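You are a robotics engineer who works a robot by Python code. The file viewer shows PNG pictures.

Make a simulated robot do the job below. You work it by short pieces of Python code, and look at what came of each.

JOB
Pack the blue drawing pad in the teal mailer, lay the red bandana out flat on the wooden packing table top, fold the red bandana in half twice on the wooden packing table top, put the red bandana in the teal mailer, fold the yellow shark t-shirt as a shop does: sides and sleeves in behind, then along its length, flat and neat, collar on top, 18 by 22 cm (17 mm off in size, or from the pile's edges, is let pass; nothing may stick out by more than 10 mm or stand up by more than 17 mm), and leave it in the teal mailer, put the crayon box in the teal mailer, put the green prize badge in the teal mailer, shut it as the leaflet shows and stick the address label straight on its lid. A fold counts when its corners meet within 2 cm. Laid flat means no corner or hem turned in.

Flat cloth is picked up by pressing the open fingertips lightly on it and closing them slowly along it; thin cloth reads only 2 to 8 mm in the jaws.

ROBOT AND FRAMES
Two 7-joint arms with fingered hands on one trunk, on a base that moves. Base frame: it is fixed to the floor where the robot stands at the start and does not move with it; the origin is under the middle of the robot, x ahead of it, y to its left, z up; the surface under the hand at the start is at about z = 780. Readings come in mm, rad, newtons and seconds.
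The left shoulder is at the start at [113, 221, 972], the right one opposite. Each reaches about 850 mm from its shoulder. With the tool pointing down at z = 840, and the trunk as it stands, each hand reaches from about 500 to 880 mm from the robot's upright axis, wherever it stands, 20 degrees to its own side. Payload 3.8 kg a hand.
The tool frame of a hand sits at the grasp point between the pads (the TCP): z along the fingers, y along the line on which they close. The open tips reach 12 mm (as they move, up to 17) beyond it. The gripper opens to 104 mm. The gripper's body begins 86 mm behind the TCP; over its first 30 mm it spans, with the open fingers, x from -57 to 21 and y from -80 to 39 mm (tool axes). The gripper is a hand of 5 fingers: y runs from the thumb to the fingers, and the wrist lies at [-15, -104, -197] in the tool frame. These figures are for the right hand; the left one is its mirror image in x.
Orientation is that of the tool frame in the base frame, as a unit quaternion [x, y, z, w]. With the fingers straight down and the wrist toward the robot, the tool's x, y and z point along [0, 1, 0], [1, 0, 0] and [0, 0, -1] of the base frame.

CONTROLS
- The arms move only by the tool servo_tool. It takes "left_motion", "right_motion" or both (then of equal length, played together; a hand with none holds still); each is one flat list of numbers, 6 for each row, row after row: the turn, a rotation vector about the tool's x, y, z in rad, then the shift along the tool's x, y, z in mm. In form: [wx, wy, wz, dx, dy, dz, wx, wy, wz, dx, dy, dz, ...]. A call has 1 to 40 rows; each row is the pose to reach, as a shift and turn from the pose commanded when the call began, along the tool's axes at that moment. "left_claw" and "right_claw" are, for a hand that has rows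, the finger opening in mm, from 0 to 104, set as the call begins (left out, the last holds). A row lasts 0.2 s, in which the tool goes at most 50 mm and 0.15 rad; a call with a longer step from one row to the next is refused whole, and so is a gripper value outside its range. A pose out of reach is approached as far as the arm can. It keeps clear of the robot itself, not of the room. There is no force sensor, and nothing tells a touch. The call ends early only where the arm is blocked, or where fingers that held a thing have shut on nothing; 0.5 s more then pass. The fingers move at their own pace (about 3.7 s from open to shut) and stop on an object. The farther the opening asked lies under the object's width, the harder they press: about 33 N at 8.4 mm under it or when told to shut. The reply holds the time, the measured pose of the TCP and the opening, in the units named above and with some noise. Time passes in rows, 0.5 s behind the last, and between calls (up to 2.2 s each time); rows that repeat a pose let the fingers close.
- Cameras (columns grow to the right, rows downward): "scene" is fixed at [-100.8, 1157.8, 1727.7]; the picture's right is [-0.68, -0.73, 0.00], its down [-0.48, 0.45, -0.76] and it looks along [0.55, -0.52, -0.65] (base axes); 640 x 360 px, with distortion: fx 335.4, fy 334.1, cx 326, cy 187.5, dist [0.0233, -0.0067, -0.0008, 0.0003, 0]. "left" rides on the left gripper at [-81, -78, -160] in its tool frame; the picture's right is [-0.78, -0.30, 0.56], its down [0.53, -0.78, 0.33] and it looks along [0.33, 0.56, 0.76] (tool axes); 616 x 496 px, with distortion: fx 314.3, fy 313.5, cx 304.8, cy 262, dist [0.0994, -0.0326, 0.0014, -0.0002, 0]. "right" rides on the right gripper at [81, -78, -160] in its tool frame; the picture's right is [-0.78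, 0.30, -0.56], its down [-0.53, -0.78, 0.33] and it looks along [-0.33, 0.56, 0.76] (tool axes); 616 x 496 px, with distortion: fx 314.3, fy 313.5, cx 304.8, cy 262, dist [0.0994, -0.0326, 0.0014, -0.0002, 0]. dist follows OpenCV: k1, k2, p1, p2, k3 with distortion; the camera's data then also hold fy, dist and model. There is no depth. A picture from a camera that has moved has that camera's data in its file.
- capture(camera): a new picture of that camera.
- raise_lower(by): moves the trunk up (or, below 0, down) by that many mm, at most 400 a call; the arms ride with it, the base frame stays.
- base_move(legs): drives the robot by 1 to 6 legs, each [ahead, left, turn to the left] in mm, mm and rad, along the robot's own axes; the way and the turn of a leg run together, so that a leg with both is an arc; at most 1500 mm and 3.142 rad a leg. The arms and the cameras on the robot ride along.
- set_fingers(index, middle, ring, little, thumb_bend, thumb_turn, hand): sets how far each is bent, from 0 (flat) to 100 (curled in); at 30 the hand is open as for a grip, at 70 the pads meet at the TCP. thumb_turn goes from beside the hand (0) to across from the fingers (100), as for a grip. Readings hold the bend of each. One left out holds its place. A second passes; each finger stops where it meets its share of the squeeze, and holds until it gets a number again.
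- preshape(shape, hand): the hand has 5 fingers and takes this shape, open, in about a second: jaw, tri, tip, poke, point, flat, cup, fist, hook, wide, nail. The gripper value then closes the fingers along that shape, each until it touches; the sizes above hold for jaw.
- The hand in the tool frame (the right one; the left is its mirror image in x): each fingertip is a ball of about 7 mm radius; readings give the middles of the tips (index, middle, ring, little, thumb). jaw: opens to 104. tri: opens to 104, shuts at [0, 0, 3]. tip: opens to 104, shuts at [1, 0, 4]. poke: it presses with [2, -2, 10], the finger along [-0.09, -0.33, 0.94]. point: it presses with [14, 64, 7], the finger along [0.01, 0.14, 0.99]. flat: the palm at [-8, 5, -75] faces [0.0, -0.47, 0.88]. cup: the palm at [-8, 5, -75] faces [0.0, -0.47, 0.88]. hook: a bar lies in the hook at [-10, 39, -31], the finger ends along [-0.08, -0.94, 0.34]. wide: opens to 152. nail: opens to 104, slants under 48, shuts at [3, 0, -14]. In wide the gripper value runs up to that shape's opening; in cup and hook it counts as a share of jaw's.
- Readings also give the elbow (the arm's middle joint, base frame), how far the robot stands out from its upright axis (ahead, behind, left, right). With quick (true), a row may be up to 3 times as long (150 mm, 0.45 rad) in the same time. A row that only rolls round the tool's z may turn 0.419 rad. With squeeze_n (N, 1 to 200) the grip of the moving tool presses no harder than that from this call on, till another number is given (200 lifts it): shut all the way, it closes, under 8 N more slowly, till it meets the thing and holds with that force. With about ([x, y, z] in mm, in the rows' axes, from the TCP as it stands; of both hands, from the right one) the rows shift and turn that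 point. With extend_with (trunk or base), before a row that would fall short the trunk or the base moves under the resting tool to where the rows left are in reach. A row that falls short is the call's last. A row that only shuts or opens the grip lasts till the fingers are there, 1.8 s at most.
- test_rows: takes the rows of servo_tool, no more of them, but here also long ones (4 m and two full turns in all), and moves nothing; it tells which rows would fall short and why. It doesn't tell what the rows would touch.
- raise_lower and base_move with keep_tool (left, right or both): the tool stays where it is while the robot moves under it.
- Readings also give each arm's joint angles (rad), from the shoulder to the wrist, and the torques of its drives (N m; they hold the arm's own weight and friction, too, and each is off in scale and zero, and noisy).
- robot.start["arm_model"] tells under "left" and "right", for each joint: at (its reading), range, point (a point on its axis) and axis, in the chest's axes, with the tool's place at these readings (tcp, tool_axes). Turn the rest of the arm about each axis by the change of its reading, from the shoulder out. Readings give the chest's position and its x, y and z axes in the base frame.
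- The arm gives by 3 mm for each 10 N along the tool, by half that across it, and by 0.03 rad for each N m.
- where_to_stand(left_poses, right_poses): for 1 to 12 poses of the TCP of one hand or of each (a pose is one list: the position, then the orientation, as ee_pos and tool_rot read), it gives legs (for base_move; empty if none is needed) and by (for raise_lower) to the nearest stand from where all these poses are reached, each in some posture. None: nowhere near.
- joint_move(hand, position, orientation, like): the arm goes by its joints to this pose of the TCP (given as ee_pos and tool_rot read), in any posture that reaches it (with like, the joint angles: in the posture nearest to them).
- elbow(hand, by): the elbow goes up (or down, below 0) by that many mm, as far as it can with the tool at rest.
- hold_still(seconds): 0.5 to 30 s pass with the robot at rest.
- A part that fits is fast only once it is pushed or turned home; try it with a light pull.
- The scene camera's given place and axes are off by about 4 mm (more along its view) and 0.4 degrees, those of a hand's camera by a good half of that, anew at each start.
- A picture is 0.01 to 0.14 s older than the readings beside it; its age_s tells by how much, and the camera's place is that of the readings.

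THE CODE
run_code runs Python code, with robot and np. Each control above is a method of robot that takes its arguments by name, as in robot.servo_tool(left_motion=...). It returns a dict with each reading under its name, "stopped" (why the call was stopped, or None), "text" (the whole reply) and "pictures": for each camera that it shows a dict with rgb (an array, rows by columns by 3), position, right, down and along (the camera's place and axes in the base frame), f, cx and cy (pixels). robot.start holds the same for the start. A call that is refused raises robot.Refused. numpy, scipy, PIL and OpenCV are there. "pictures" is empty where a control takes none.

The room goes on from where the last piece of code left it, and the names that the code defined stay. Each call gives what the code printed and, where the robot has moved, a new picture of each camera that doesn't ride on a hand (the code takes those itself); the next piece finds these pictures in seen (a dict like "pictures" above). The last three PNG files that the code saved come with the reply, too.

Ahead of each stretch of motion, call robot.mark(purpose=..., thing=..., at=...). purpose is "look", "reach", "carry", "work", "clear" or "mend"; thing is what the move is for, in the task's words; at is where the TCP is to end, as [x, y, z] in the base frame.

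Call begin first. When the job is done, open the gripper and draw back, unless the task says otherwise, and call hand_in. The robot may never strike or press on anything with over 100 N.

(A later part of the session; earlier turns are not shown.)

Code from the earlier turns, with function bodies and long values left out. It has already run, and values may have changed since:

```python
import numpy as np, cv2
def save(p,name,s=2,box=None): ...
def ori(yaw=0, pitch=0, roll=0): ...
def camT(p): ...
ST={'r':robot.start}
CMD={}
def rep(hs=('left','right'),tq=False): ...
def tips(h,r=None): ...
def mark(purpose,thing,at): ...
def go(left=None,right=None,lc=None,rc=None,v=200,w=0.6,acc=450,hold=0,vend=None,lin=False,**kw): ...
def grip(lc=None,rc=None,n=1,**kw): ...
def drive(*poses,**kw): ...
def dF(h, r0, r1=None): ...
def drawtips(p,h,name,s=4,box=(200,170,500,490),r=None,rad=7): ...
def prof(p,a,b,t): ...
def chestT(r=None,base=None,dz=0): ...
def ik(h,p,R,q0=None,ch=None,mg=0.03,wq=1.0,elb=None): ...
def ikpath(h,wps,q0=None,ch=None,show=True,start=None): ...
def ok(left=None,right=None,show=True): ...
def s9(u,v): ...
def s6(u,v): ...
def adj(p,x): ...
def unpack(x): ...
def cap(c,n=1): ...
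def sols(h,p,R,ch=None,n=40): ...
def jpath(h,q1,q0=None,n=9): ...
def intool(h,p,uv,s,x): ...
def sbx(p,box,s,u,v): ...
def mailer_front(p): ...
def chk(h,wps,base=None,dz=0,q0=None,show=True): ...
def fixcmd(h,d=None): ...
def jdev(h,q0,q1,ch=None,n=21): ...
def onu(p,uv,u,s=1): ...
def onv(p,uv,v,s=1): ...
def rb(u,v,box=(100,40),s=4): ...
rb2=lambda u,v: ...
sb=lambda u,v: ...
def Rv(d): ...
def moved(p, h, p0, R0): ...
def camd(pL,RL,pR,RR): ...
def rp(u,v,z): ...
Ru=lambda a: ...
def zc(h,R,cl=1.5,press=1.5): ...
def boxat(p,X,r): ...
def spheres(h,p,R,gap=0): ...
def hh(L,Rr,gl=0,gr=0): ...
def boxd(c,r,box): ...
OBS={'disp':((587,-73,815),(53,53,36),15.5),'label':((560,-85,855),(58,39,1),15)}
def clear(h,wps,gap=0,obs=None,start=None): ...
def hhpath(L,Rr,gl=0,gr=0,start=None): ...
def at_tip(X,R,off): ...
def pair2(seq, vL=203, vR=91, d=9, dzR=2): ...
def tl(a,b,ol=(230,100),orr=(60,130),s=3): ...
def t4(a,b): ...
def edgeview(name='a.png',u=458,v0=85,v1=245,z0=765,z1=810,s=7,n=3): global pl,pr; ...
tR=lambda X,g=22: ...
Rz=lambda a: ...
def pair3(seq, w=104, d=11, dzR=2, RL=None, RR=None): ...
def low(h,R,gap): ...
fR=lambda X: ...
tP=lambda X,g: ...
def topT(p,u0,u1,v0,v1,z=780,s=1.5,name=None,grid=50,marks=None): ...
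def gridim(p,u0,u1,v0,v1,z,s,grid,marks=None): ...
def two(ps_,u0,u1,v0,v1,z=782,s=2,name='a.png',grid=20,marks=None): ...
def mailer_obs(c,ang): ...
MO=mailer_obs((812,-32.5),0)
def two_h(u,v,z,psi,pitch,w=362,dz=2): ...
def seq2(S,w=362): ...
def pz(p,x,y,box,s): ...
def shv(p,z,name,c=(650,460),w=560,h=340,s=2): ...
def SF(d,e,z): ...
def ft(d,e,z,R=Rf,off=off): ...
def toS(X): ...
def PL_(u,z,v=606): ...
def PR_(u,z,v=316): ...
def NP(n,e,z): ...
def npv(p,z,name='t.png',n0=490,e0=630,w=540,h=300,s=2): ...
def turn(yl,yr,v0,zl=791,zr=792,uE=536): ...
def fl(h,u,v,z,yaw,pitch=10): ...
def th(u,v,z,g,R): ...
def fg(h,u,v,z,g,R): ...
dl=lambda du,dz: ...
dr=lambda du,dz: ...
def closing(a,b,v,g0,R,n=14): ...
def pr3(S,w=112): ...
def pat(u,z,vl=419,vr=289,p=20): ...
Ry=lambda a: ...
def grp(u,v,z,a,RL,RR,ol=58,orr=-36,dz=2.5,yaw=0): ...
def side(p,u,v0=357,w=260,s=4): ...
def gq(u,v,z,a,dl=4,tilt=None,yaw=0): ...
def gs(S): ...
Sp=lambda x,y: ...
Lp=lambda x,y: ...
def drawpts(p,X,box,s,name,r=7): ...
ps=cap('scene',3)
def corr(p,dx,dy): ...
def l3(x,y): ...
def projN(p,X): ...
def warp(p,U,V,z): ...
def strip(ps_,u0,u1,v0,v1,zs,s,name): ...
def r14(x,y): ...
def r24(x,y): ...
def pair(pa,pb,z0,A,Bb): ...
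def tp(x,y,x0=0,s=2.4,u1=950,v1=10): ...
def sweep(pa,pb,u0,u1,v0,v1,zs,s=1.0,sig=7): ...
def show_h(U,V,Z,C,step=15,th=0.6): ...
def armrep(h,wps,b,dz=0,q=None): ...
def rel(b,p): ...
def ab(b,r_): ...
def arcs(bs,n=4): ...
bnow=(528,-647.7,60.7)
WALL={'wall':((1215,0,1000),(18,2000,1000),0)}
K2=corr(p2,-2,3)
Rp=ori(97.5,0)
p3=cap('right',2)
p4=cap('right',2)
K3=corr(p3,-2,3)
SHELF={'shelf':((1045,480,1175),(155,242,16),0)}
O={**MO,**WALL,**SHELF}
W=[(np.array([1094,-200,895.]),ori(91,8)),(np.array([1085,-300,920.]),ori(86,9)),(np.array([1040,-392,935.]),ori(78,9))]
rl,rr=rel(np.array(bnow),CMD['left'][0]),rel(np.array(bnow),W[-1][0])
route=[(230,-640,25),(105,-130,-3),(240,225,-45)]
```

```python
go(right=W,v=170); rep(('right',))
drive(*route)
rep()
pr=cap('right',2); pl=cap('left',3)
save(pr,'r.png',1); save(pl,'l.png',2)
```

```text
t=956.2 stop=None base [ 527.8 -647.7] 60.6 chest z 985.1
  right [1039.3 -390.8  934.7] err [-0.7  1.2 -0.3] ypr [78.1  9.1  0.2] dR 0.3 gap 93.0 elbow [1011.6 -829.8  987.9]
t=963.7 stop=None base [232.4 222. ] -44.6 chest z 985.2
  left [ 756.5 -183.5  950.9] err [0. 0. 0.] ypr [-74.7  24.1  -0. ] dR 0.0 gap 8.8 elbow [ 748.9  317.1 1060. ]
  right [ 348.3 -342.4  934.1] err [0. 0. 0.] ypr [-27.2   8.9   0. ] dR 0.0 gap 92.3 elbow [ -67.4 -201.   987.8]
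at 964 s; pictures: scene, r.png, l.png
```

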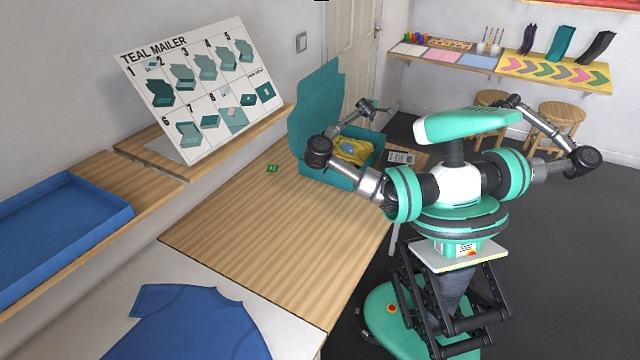

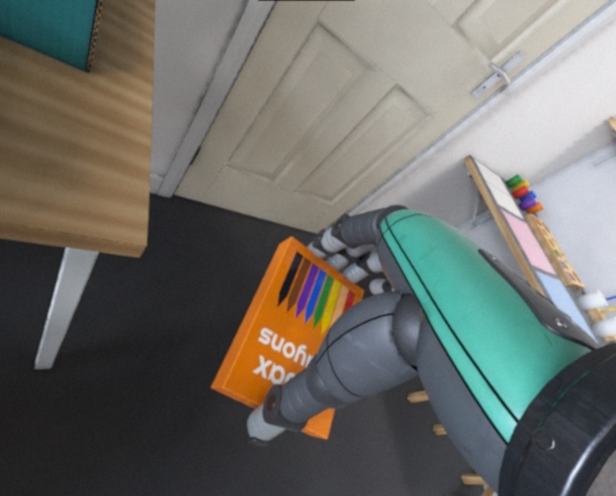

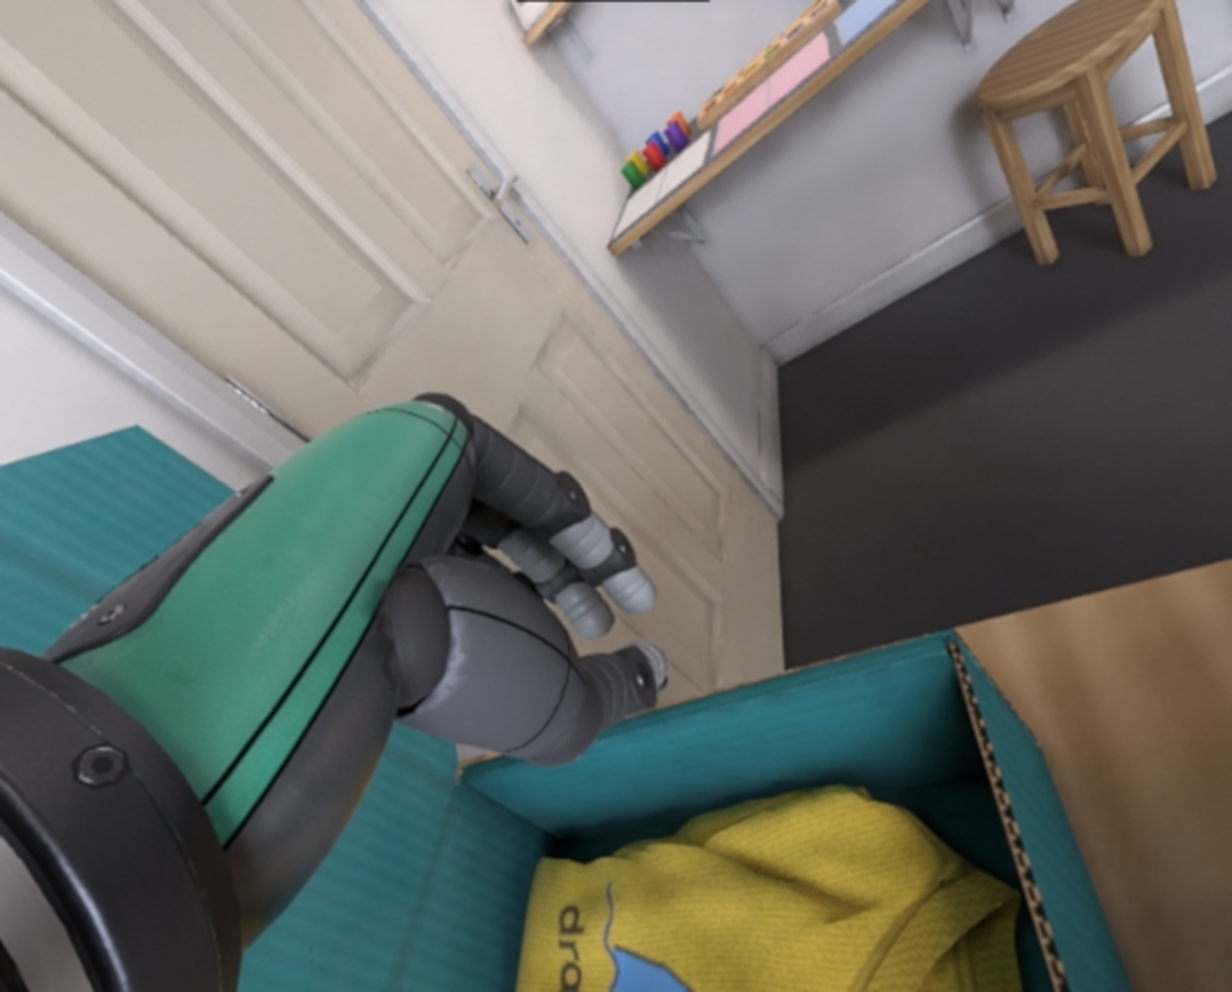

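```python
p,R=CMD['right']; print(np.round((tips('right')-p)@R,1))
bnow=(232.4,222,-44.6)
Lw=[(np.array([775,-20,955.]),ori(-66,20)),(np.array([810,160,950.]),ori(-60,16)),(np.array([860,290,930.]),ori(-58,12))]
Rw=[(np.array([500,-255,950.]),ori(-20,9)),(np.array([660,-95,945.]),ori(-10,8)),(np.array([780,52,905.]),ori(-3,5))]
print(clear('left',Lw,9,O)); print(clear('right',Rw,97,{**MO,**OBS})); print(hhpath(Lw,Rw,9,97))
armrep('left',Lw,bnow); armrep('right',Rw,bnow); ok(left=Lw,right=Rw)
```

```text
[[  6.5  52.1   3. ]
 [-11.1  52.5   3.8]
 [-27.5  52.4  -0.6]
 [-42.   46.9 -14.5]
 [ -0.2 -57.4   2.2]]
{'front': (95, 9), 'back': (77, 26), 'wl': (70, 9), 'wr': (81, 12), 'flapL': (50, 26), 'flapR': (142, 26), 'wall': (280, 26), 'switch': (384, 26), 'shelf': (64, 2)}
{'front': (36, 9), 'back': (95, 13), 'wl': (86, 9), 'wr': (86, 16), 'flapL': (135, 13), 'flapR': (214, 25), 'disp': (70, 9), 'label': (69, 9)}
(154.7, (0, 0))
(232.4, 222, -44.6) [(0, [717, 453, 1010], 223, np.float64(2.23)), (0, [625, 543, 922], 209, np.float64(2.3)), (0, [584, 557, 890], 237, np.float64(2.06))] [ 2.6  2.1 -1.6  2.1  1.8 -1.4 -0.2]
(232.4, 222, -44.6) [(0, [78, -297, 993], 578, np.float64(2.21)), (0, [277, -278, 1032], 463, np.float64(1.91)), (0, [407, -161, 1032], 442, np.float64(1.38))] [ 2.1 -0.1 -1.4  1.4  1.2 -1.2  0.9]
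at 964 s; pictures: scene
```

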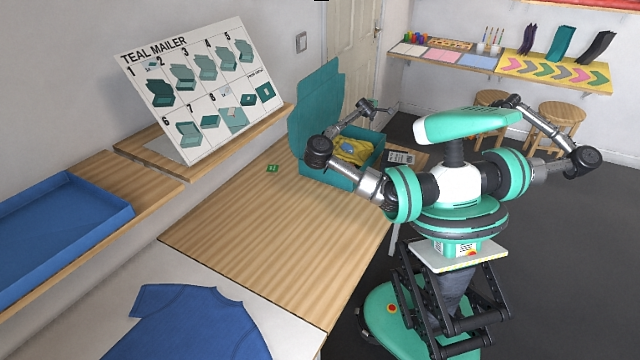

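```python
mark('carry','crayon box',(806,68,813))
go(left=Lw,right=Rw,v=220); rep()
pr=cap('right',3); pl=cap('left',3); Rk=corr(pr,-2,3); Lk=corr(pl,-2.5,3.7)
save(pr,'r.png',2); save(pl,'l.png',2)
two([Rk],680,950,-30,170,800,3,'a.png',10); print(camT(Rk)['position'])
```

```text
t=967.5 stop=None base [232.3 221.8] -44.6 chest z 984.6
  left [860.  290.3 930.1] err [-0.   0.3  0.1] ypr [-57.8  12.   -0. ] dR 0.2 gap 8.8 elbow [583.1 558.  892.1]
  right [779.7  52.9 905. ] err [-0.3  0.9 -0. ] ypr [-2.9  4.9  0. ] dR 0.1 gap 92.5 elbow [ 404.3 -160.6 1046. ]
[ 693.   138.3 1054.5]
at 968 s; pictures: scene, r.png, l.png, a.png
```

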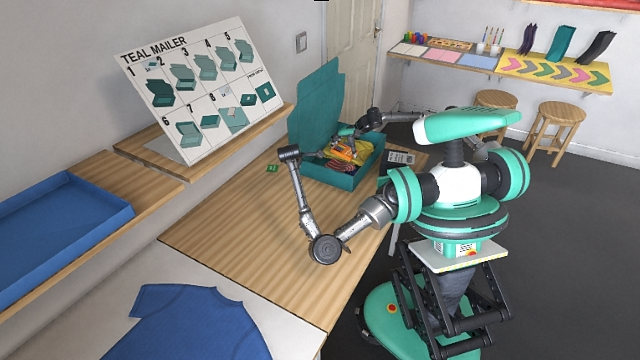

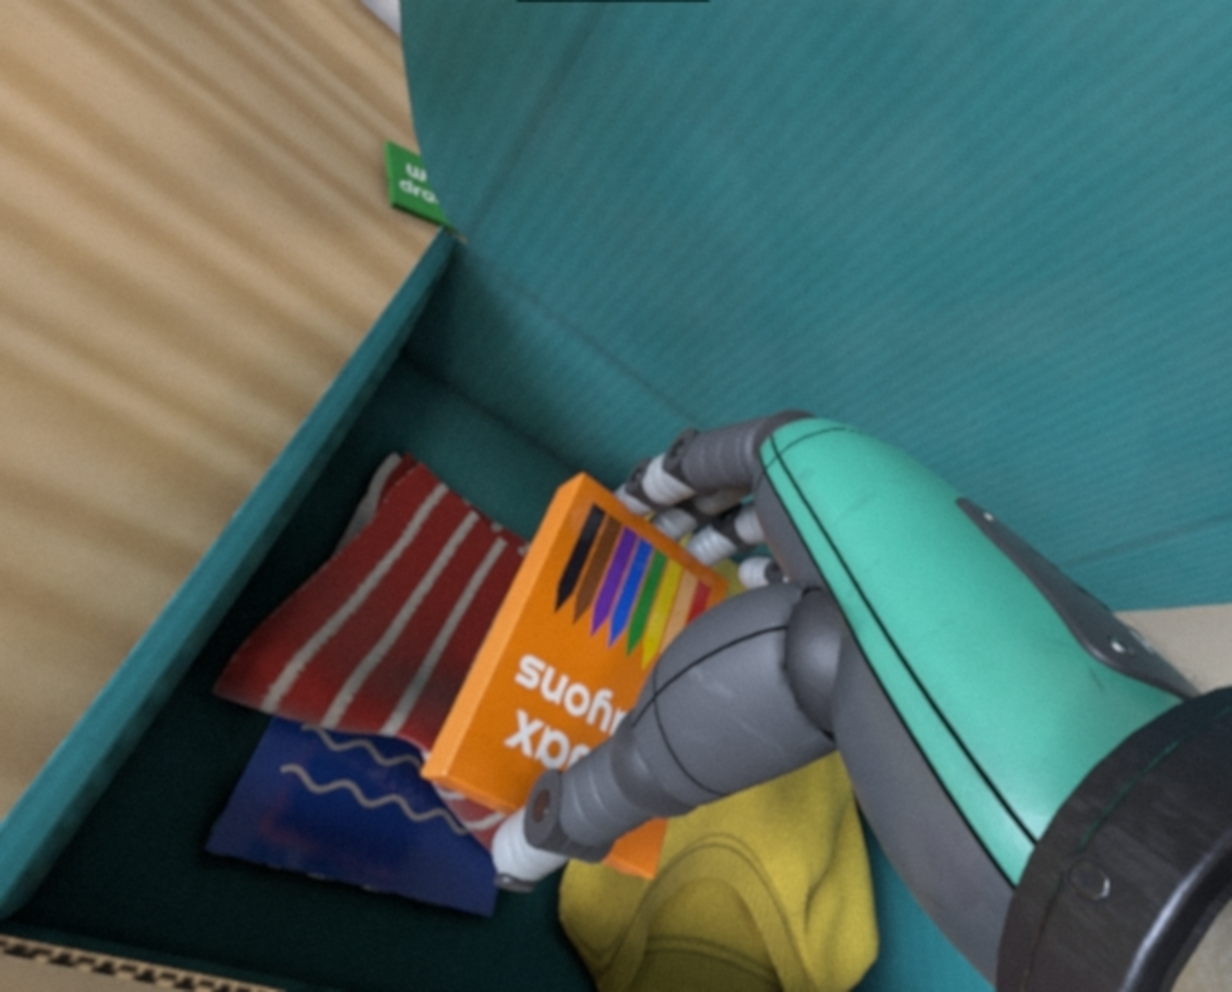

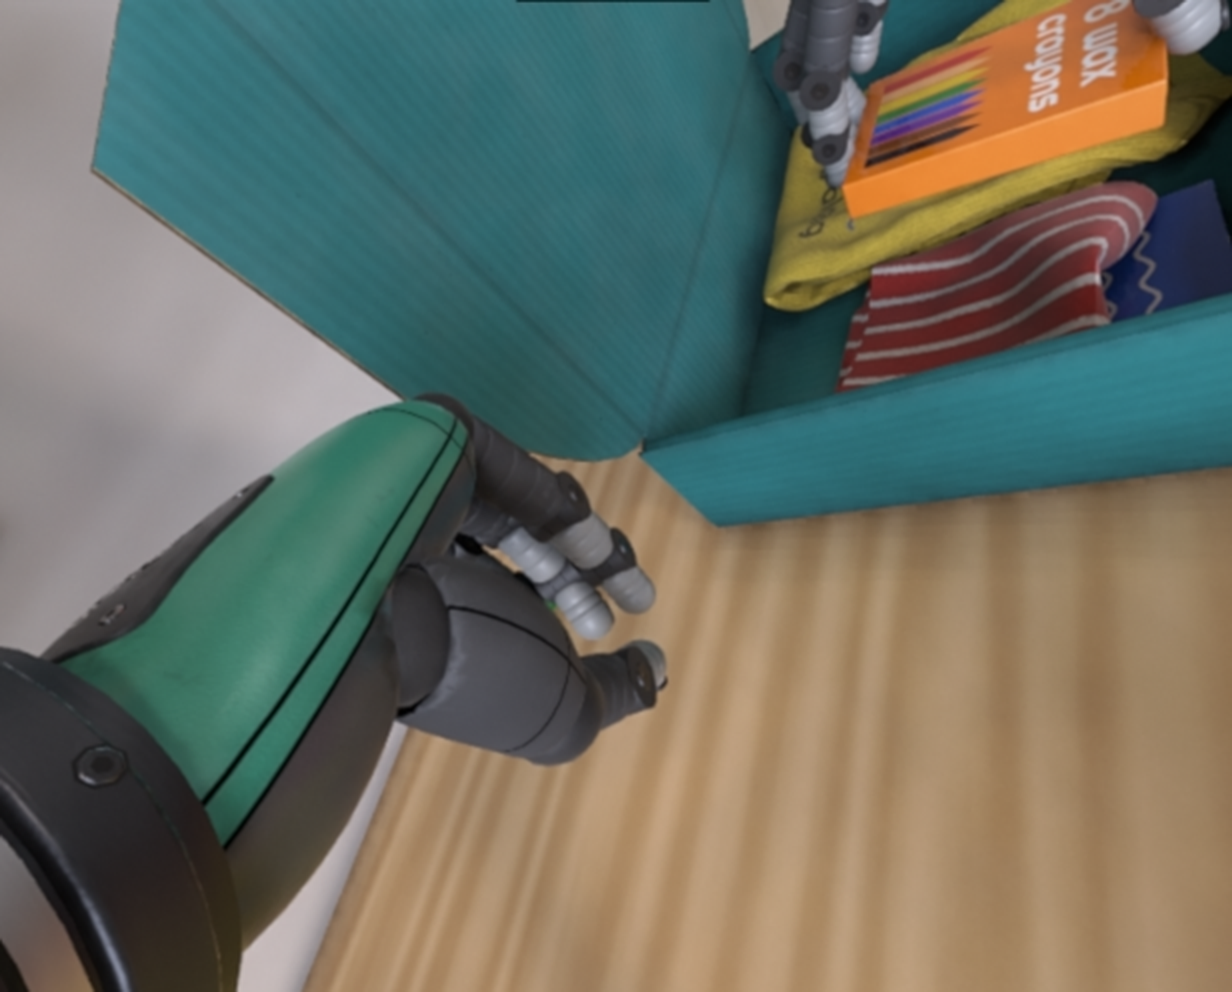

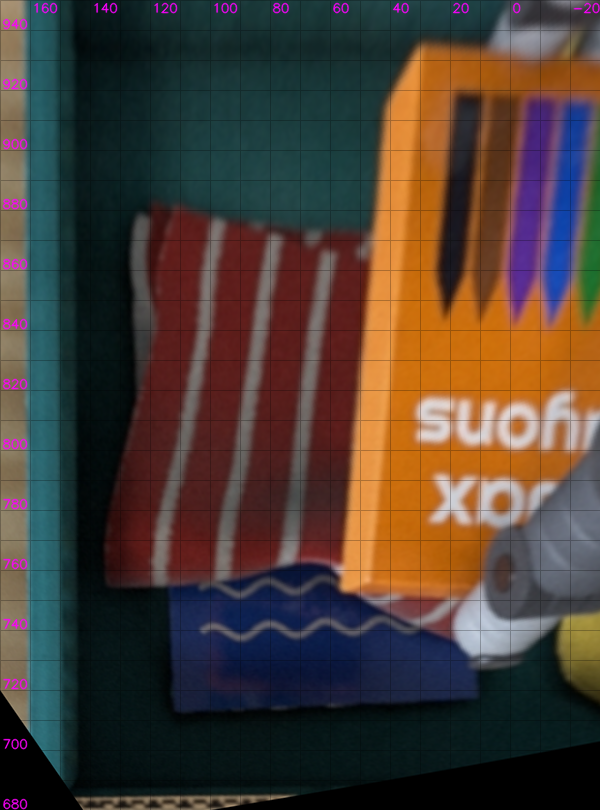

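```python
Rp=ori(-2,0)
W=[(np.array([806,68,850.]),Rp),(np.array([808,68,815.]),Rp)]
print(clear('right',W,112,MO))
go(right=W,v=80); rep(('right',))
pr=cap('right',1); pl=cap('left',2); save(pr,'r.png',2); save(pl,'l.png',4,(340,0,616,240))
```

```text
{'front': (36, 9), 'back': (58, 25), 'wl': (59, 8), 'wr': (219, 24), 'flapL': (99, 13), 'flapR': (236, 25)}
t=970.1 stop=None base [232.3 221.8] -44.6 chest z 984.1
  right [807.5  68.3 815.3] err [-0.5  0.3  0.3] ypr [-2.1  0.1  0.1] dR 0.2 gap 92.8 elbow [ 429.1 -126.3 1011.9]
at 970 s; pictures: scene, r.png, l.png
```

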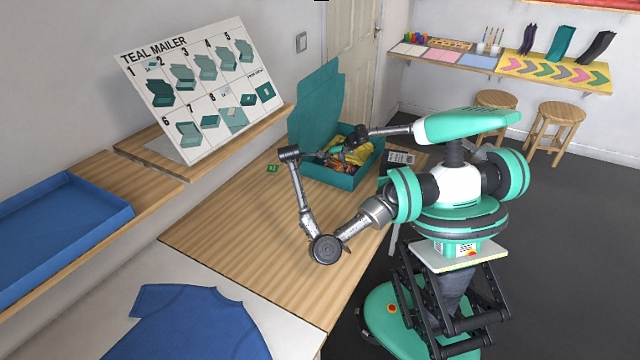

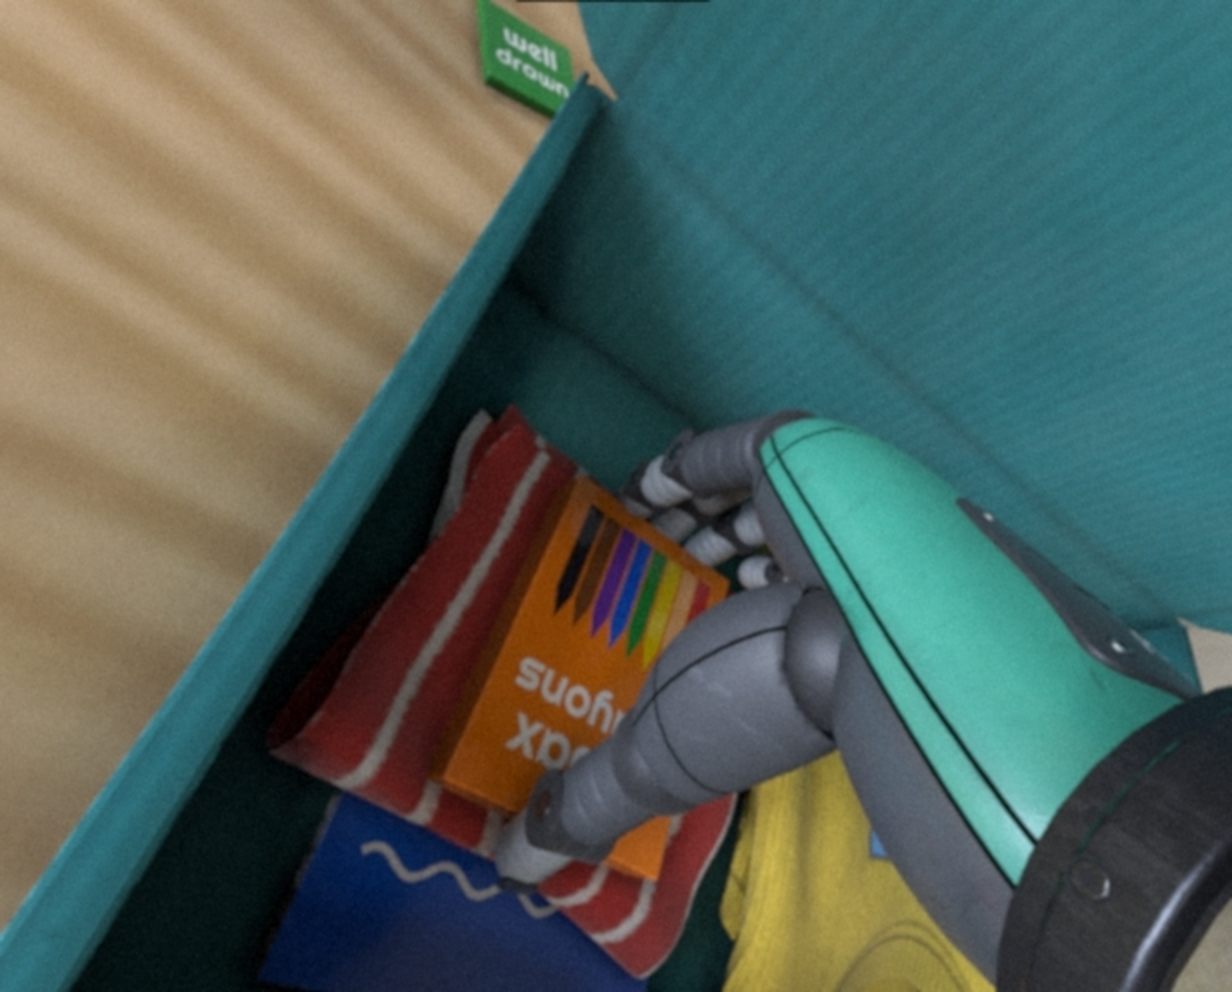

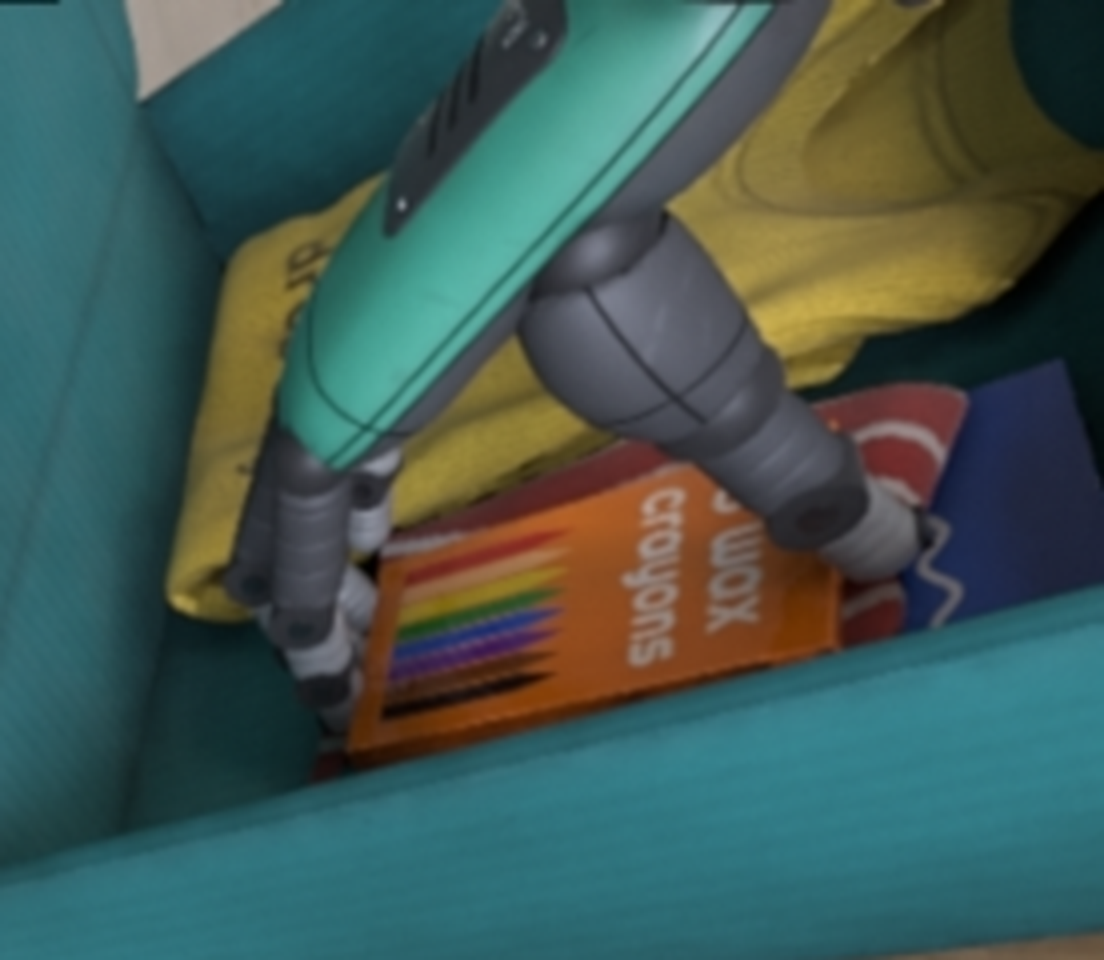

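```python
go(right=[(np.array([808,68,811.]),Rp)],v=30); rep(('right',))
mark('clear','crayon box',(690,-110,960))
grip(rc=113,n=2); rep(('right',))
Rw=[(np.array([808,68,850.]),Rp),(np.array([790,40,915.]),ori(-2,5))]
go(right=Rw,v=110)
pr=cap('right',2); pl=cap('left',2); save(pr,'r.png',2); save(pl,'l.png',4,(340,0,616,240))
Rk=corr(pr,-2,3); two([Rk],680,950,-30,170,803,3,'a.png',10)
```

```text
t=970.9 stop=None base [232.2 221.8] -44.6 chest z 984.1
  right [807.1  67.9 811.8] err [-0.9 -0.1  0.8] ypr [-2.1 -0.   0. ] dR 0.1 gap 96.9 elbow [ 428.5 -127.1 1010.1]
t=972.5 stop=None base [232.2 221.8] -44.6 chest z 984.1
  right [807.2  68.4 811.3] err [-0.8  0.4  0.3] ypr [-2.2  0.1  0.1] dR 0.2 gap 110.0 elbow [ 428.5 -127.1 1010.1]
at 974 s; pictures: scene, r.png, l.png, a.png
```

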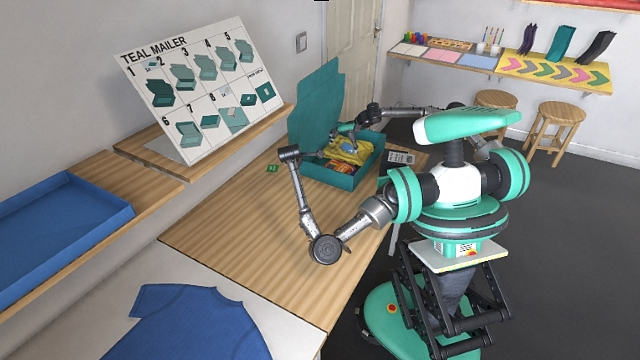

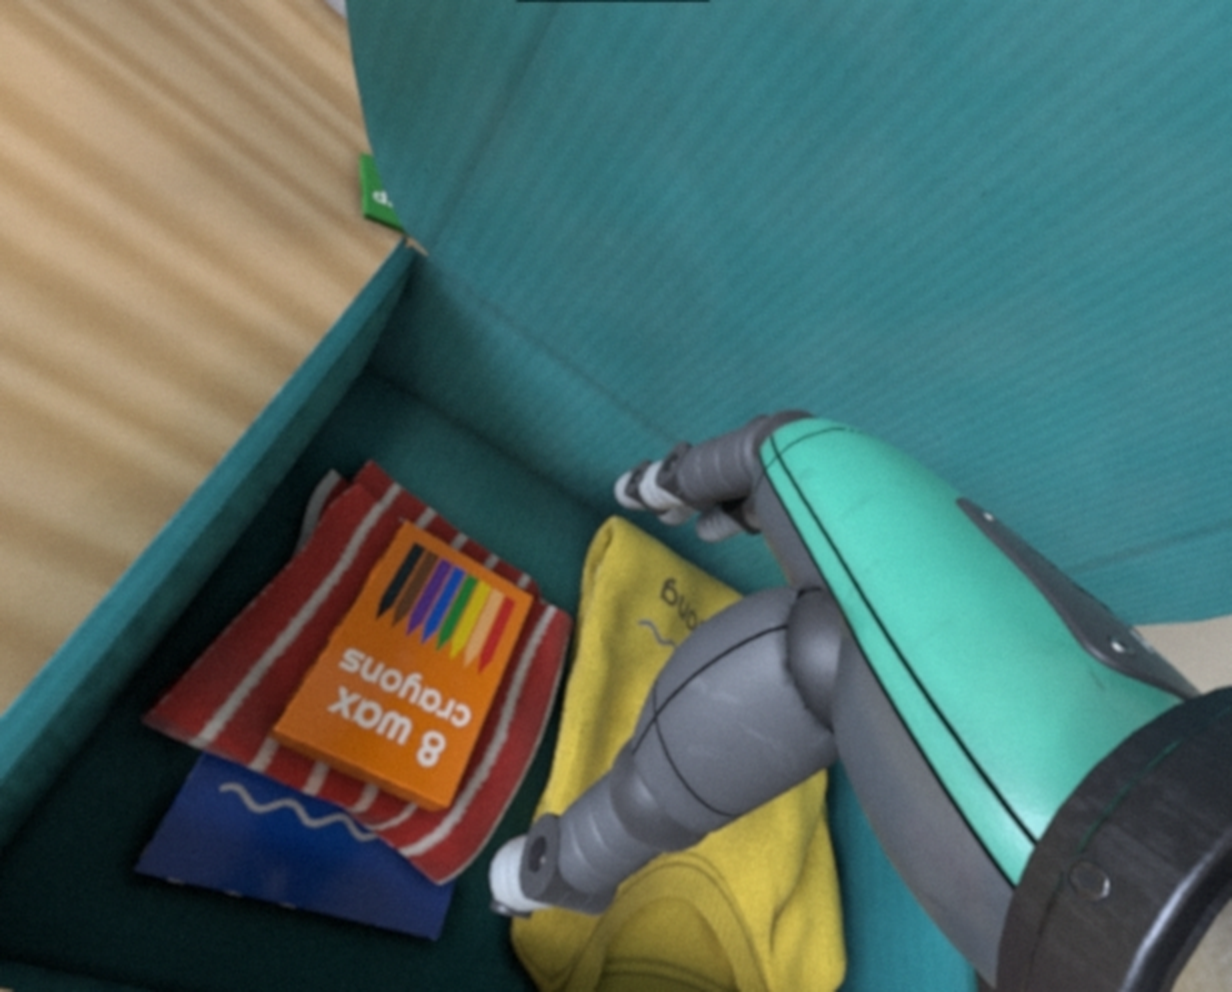

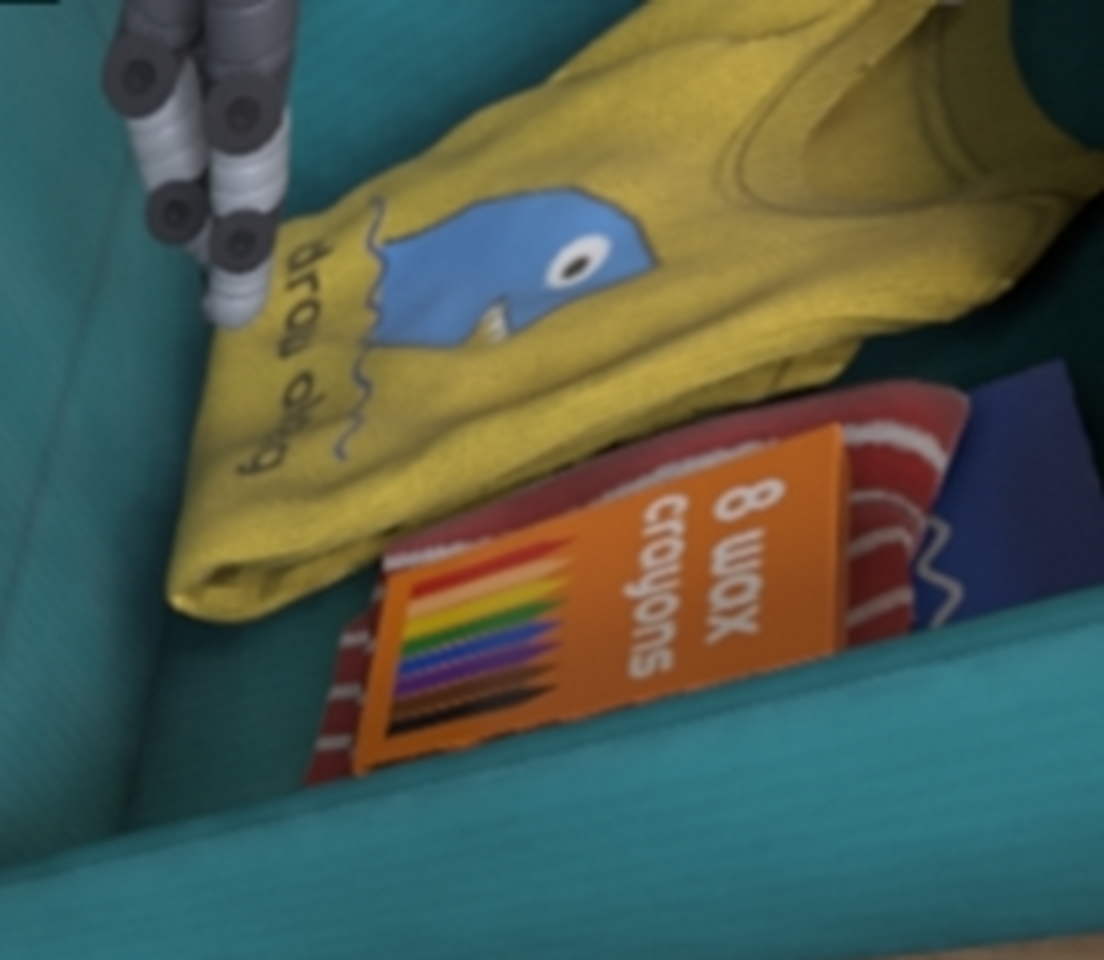

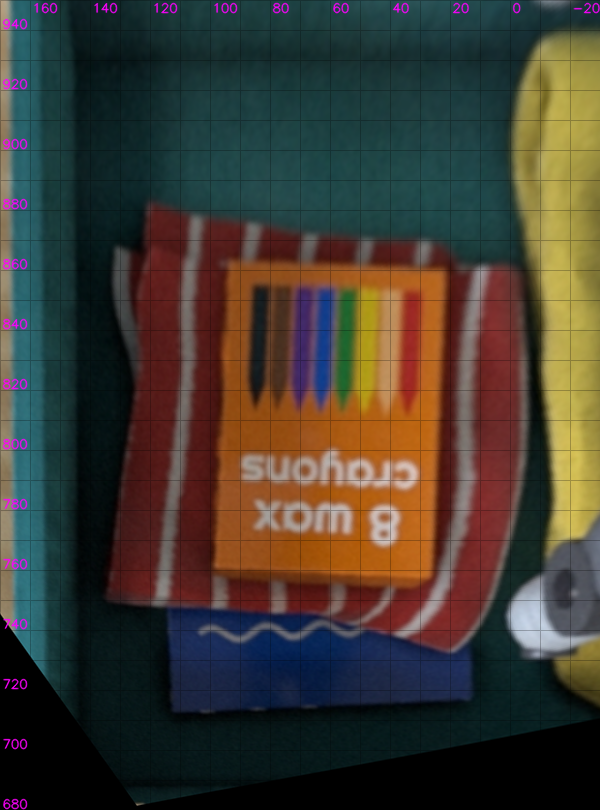

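```python
pr_a=pr; Ra_=corr(pr_a,-2,3)
Rw=[(np.array([770,-45,925.]),ori(10,10))]
print(clear('right',Rw,112,MO)); ok(right=Rw)
go(right=Rw,v=150,rc=60)
pr_b=cap('right',4); Rb_=corr(pr_b,-2,3); print(camT(Ra_)['position'],camT(Rb_)['position'])
two([Ra_,Rb_],820,910,80,150,795,8,'a.png',10); save(pr_b,'r.png',2)
```

```text
{'front': (42, 9), 'back': (81, 21), 'wl': (113, 12), 'wr': (151, 9), 'flapL': (141, 13), 'flapR': (167, 25)}
[ 700.5  124.4 1064.7] [ 652.3   15.7 1065.1]
at 976 s; pictures: scene, a.png, r.png
```

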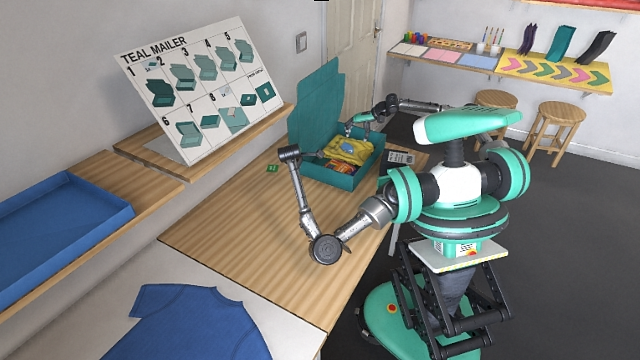

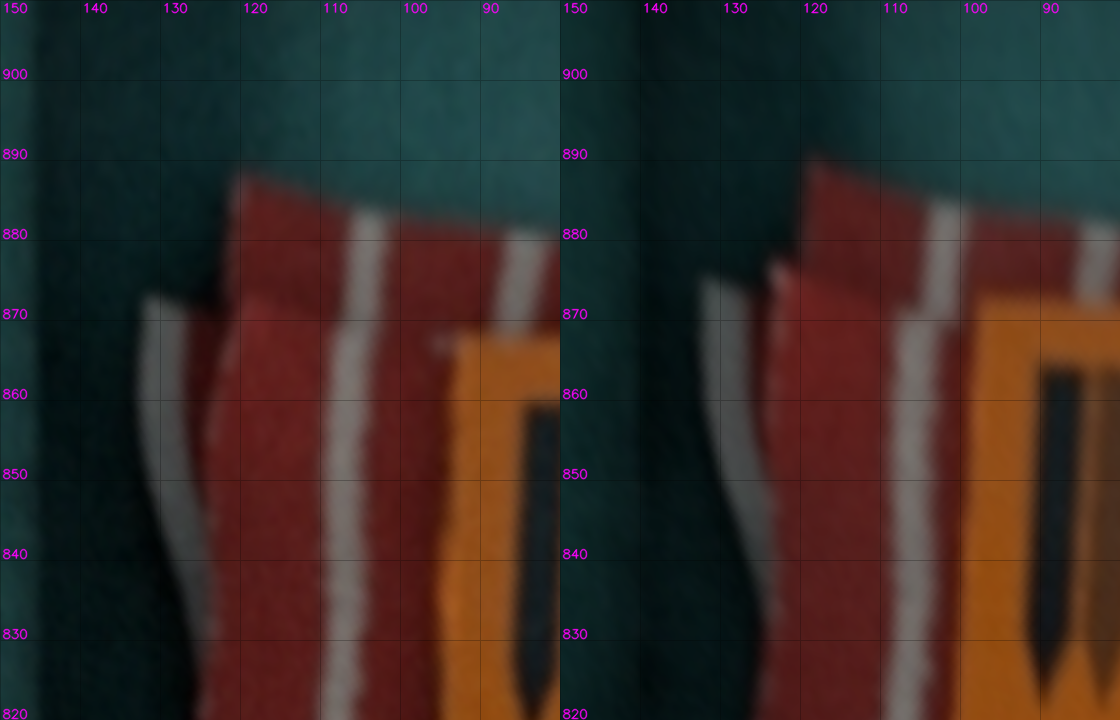

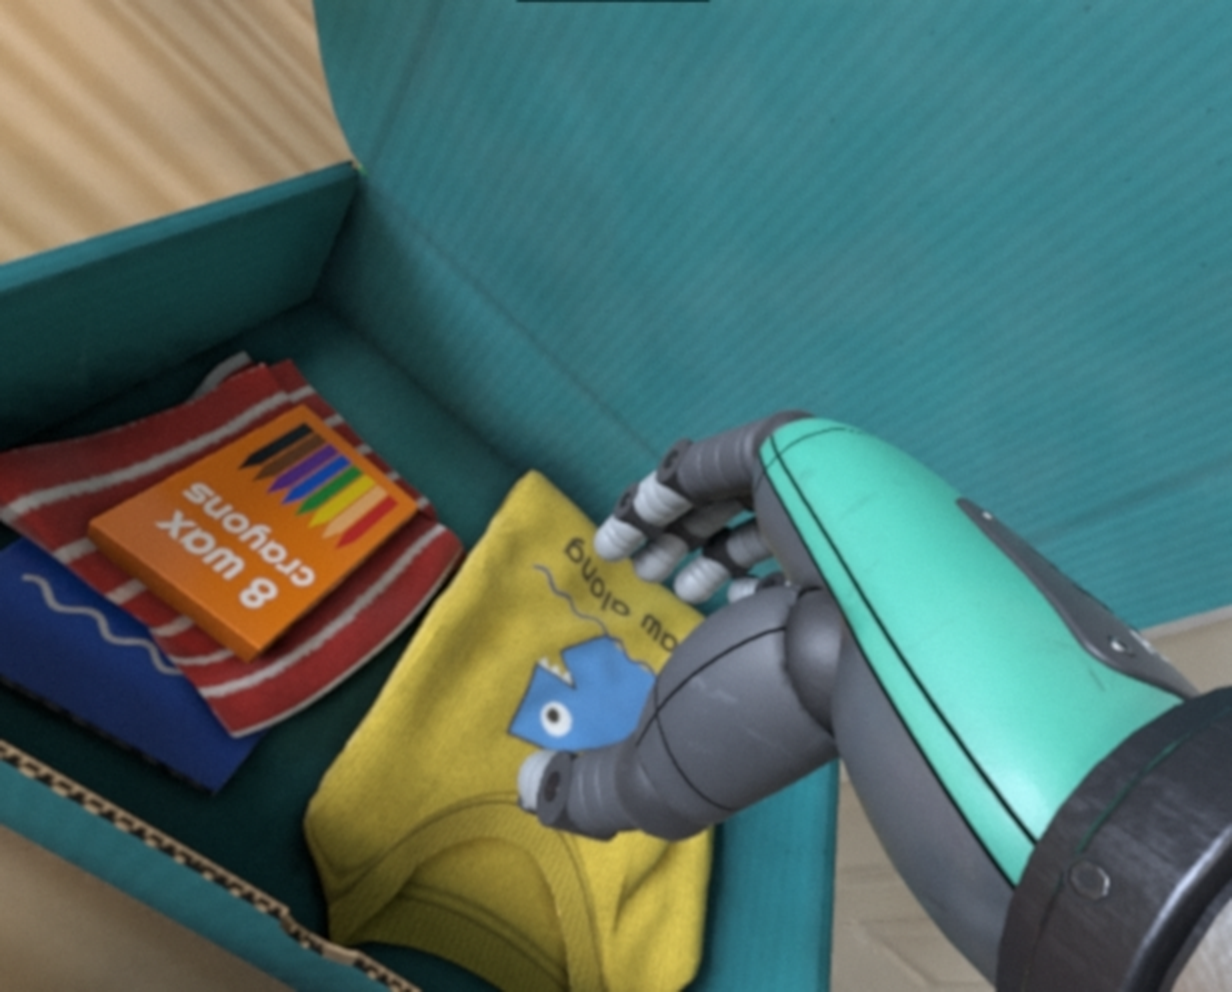

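```python
ST['r']=robot.preshape(shape='nail',hand='left')
p,R=CMD['left']; print(np.round((tips('left')-p)@R,1)); rep(('left',))
for uv in [(92,170),(640,450)]: print(onu(Lk,uv,948,2))
Rg=ori(-68,0,-10)
W=[(np.array([960,300,875.]),ori(-62,8,-4)),(np.array([1050,250,850.]),ori(-66,3,-8)),(np.array([1076,190,830.]),Rg),(np.array([1077,183,790.]),Rg)]
print(clear('left',W,62,O)); armrep('left',W,bnow); ok(left=W)
```

```text
[[ -0.2  58.4   2.1]
 [  8.4  -3.9 -46.9]
 [ 25.   -6.8 -52.1]
 [ 35.6 -10.1 -57.1]
 [ -0.2 -58.1   2.4]]
t=976.7 stop=None base [232.2 221.8] -44.6 chest z 985.8
  left [859.9 290.3 929.9] err [-0.1  0.3 -0.1] ypr [-57.8  12.    0.1] dR 0.3 gap 92.3 elbow [582.3 558.3 893. ]
[ 948.   218.7 1091. ]
[948.  150.9 860.8]
{'front': (224, 12), 'back': (64, 0), 'wl': (102, 12), 'wr': (368, 13), 'flapL': (19, 0), 'flapR': (372, 14), 'wall': (40, 27), 'switch': (439, 15), 'shelf': (46, 2)}
(232.4, 222, -44.6) [(0, [637, 537, 931], 197, np.float64(1.58)), (0, [723, 446, 994], 158, np.float64(0.94)), (0, [757, 353, 998], 92, np.float64(0.52)), (0, [759, 352, 983], 88, np.float64(0.54))] [ 2.   1.1 -1.8  0.5  2.3 -1.3 -1. ]
at 977 s; pictures: scene
```

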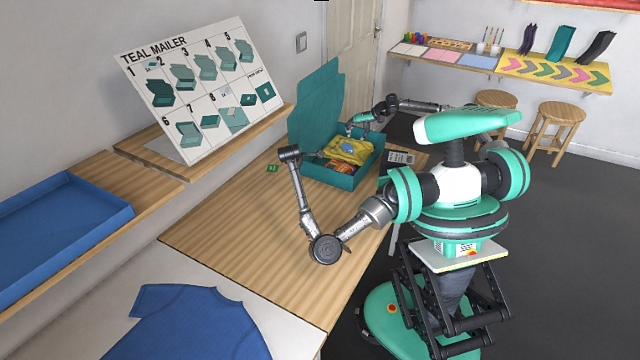

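```python
mark('reach','green prize badge',(1077,183,790))
go(left=W[:3],lc=60,v=150); rep(('left',))
p,R=CMD['left']; print(np.round((tips('left')-p)@R,1))
pl=cap('left',3); Lk=corr(pl,-2.5,3.7); save(pl,'l.png',2)
two([Lk],1030,1130,130,230,784,5,'a.png',10); print(camT(Lk)['position'])
drawpts(Lk,tips('left')[[0,4]],(220,200,420,460),4,'b.png',7)
```

```text
t=980.1 stop=None base [232.2 221.8] -44.6 chest z 986.3
  left [1076.1  190.   830. ] err [ 0.1  0.  -0. ] ypr [-68.1   0.1 -10. ] dR 0.1 gap 59.6 elbow [ 756.7  351.6 1004.1]
[[  0.1  37.2  -4.9]
 [  8.6  -3.6 -46.9]
 [ 25.5  -8.  -54.5]
 [ 36.4  -8.7 -60.4]
 [  0.5 -38.5  -6.4]]
[1000.3  245.6 1002.7]
[285. 285.] 42
[436. 735.] 53
at 980 s; pictures: scene, l.png, a.png, b.png
```

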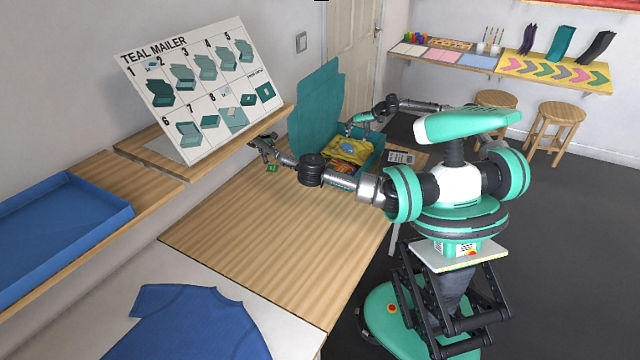

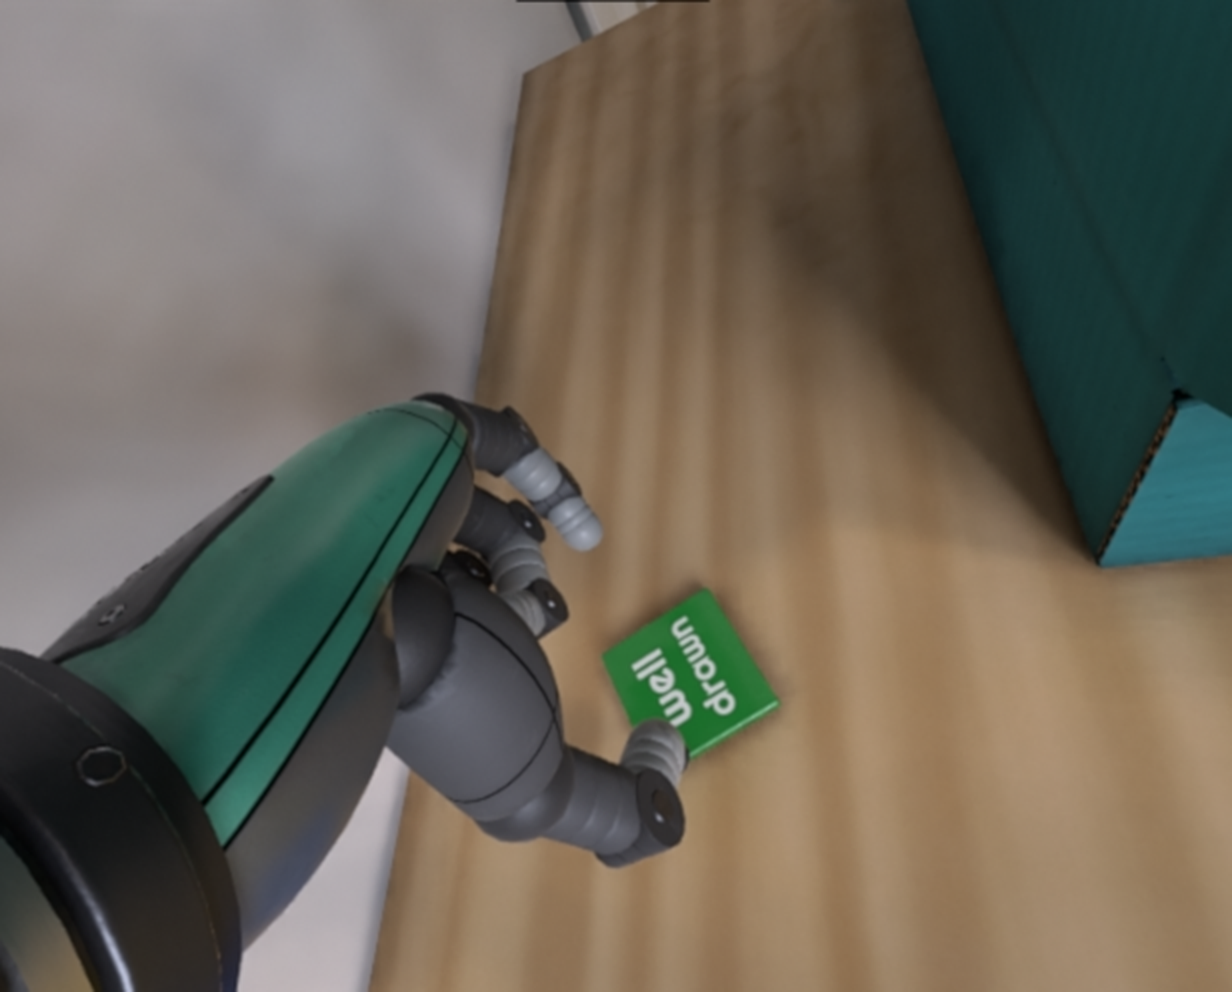

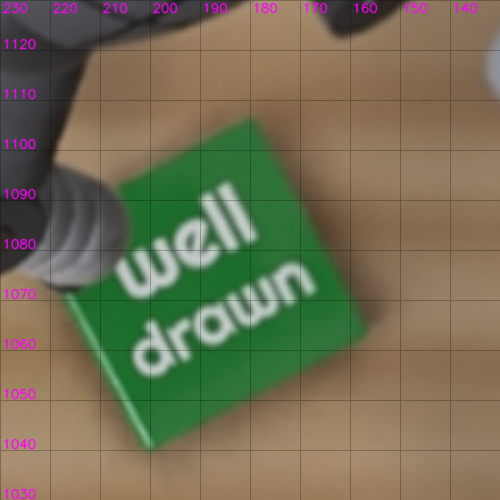

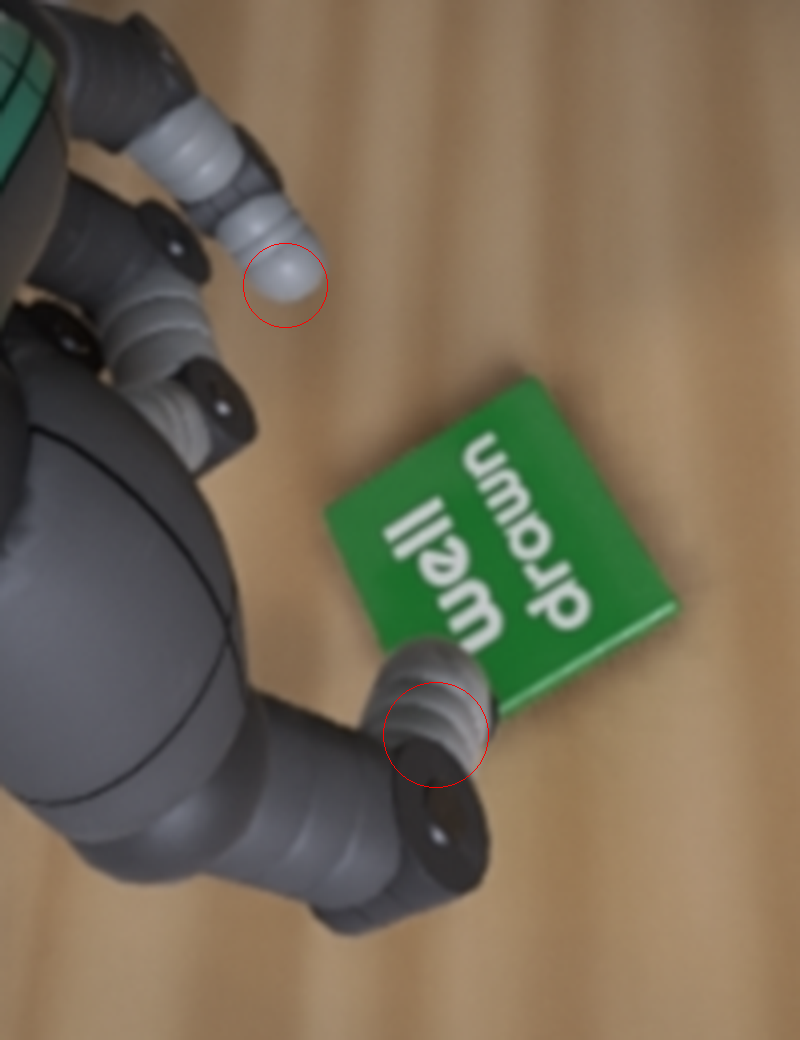

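```python
Rg=ori(-63,0,-10)
MO['flapL']=((949,185,980),(6,36,113),0); O={**MO,**WALL,**SHELF}
W=[(np.array([1072,192.5,810.]),Rg),(np.array([1072,192.5,790.]),Rg)]
print(clear('left',W,62,O))
go(left=W,v=60); rep(('left',))
pl=cap('left',2); save(pl,'l.png',4,(220,200,420,460)); print(tips('left')[[0,4]])
```

```text
{'front': (303, 0), 'back': (62, 0), 'wl': (108, 0), 'wr': (377, 13), 'flapL': (13, 0), 'flapR': (380, 14), 'wall': (43, 27), 'switch': (445, 15), 'shelf': (101, 2)}
t=981.3 stop=None base [232.2 221.8] -44.6 chest z 986.3
  left [1071.8  192.3  789.7] err [-0.2 -0.2 -0.3] ypr [-63.3  -0.1 -10. ] dR 0.4 gap 59.6 elbow [749.3 387.4 992.1]
[[1089.4  159.5  794.4]
 [1055.8  227.4  796. ]]
at 981 s; pictures: scene, l.png
```

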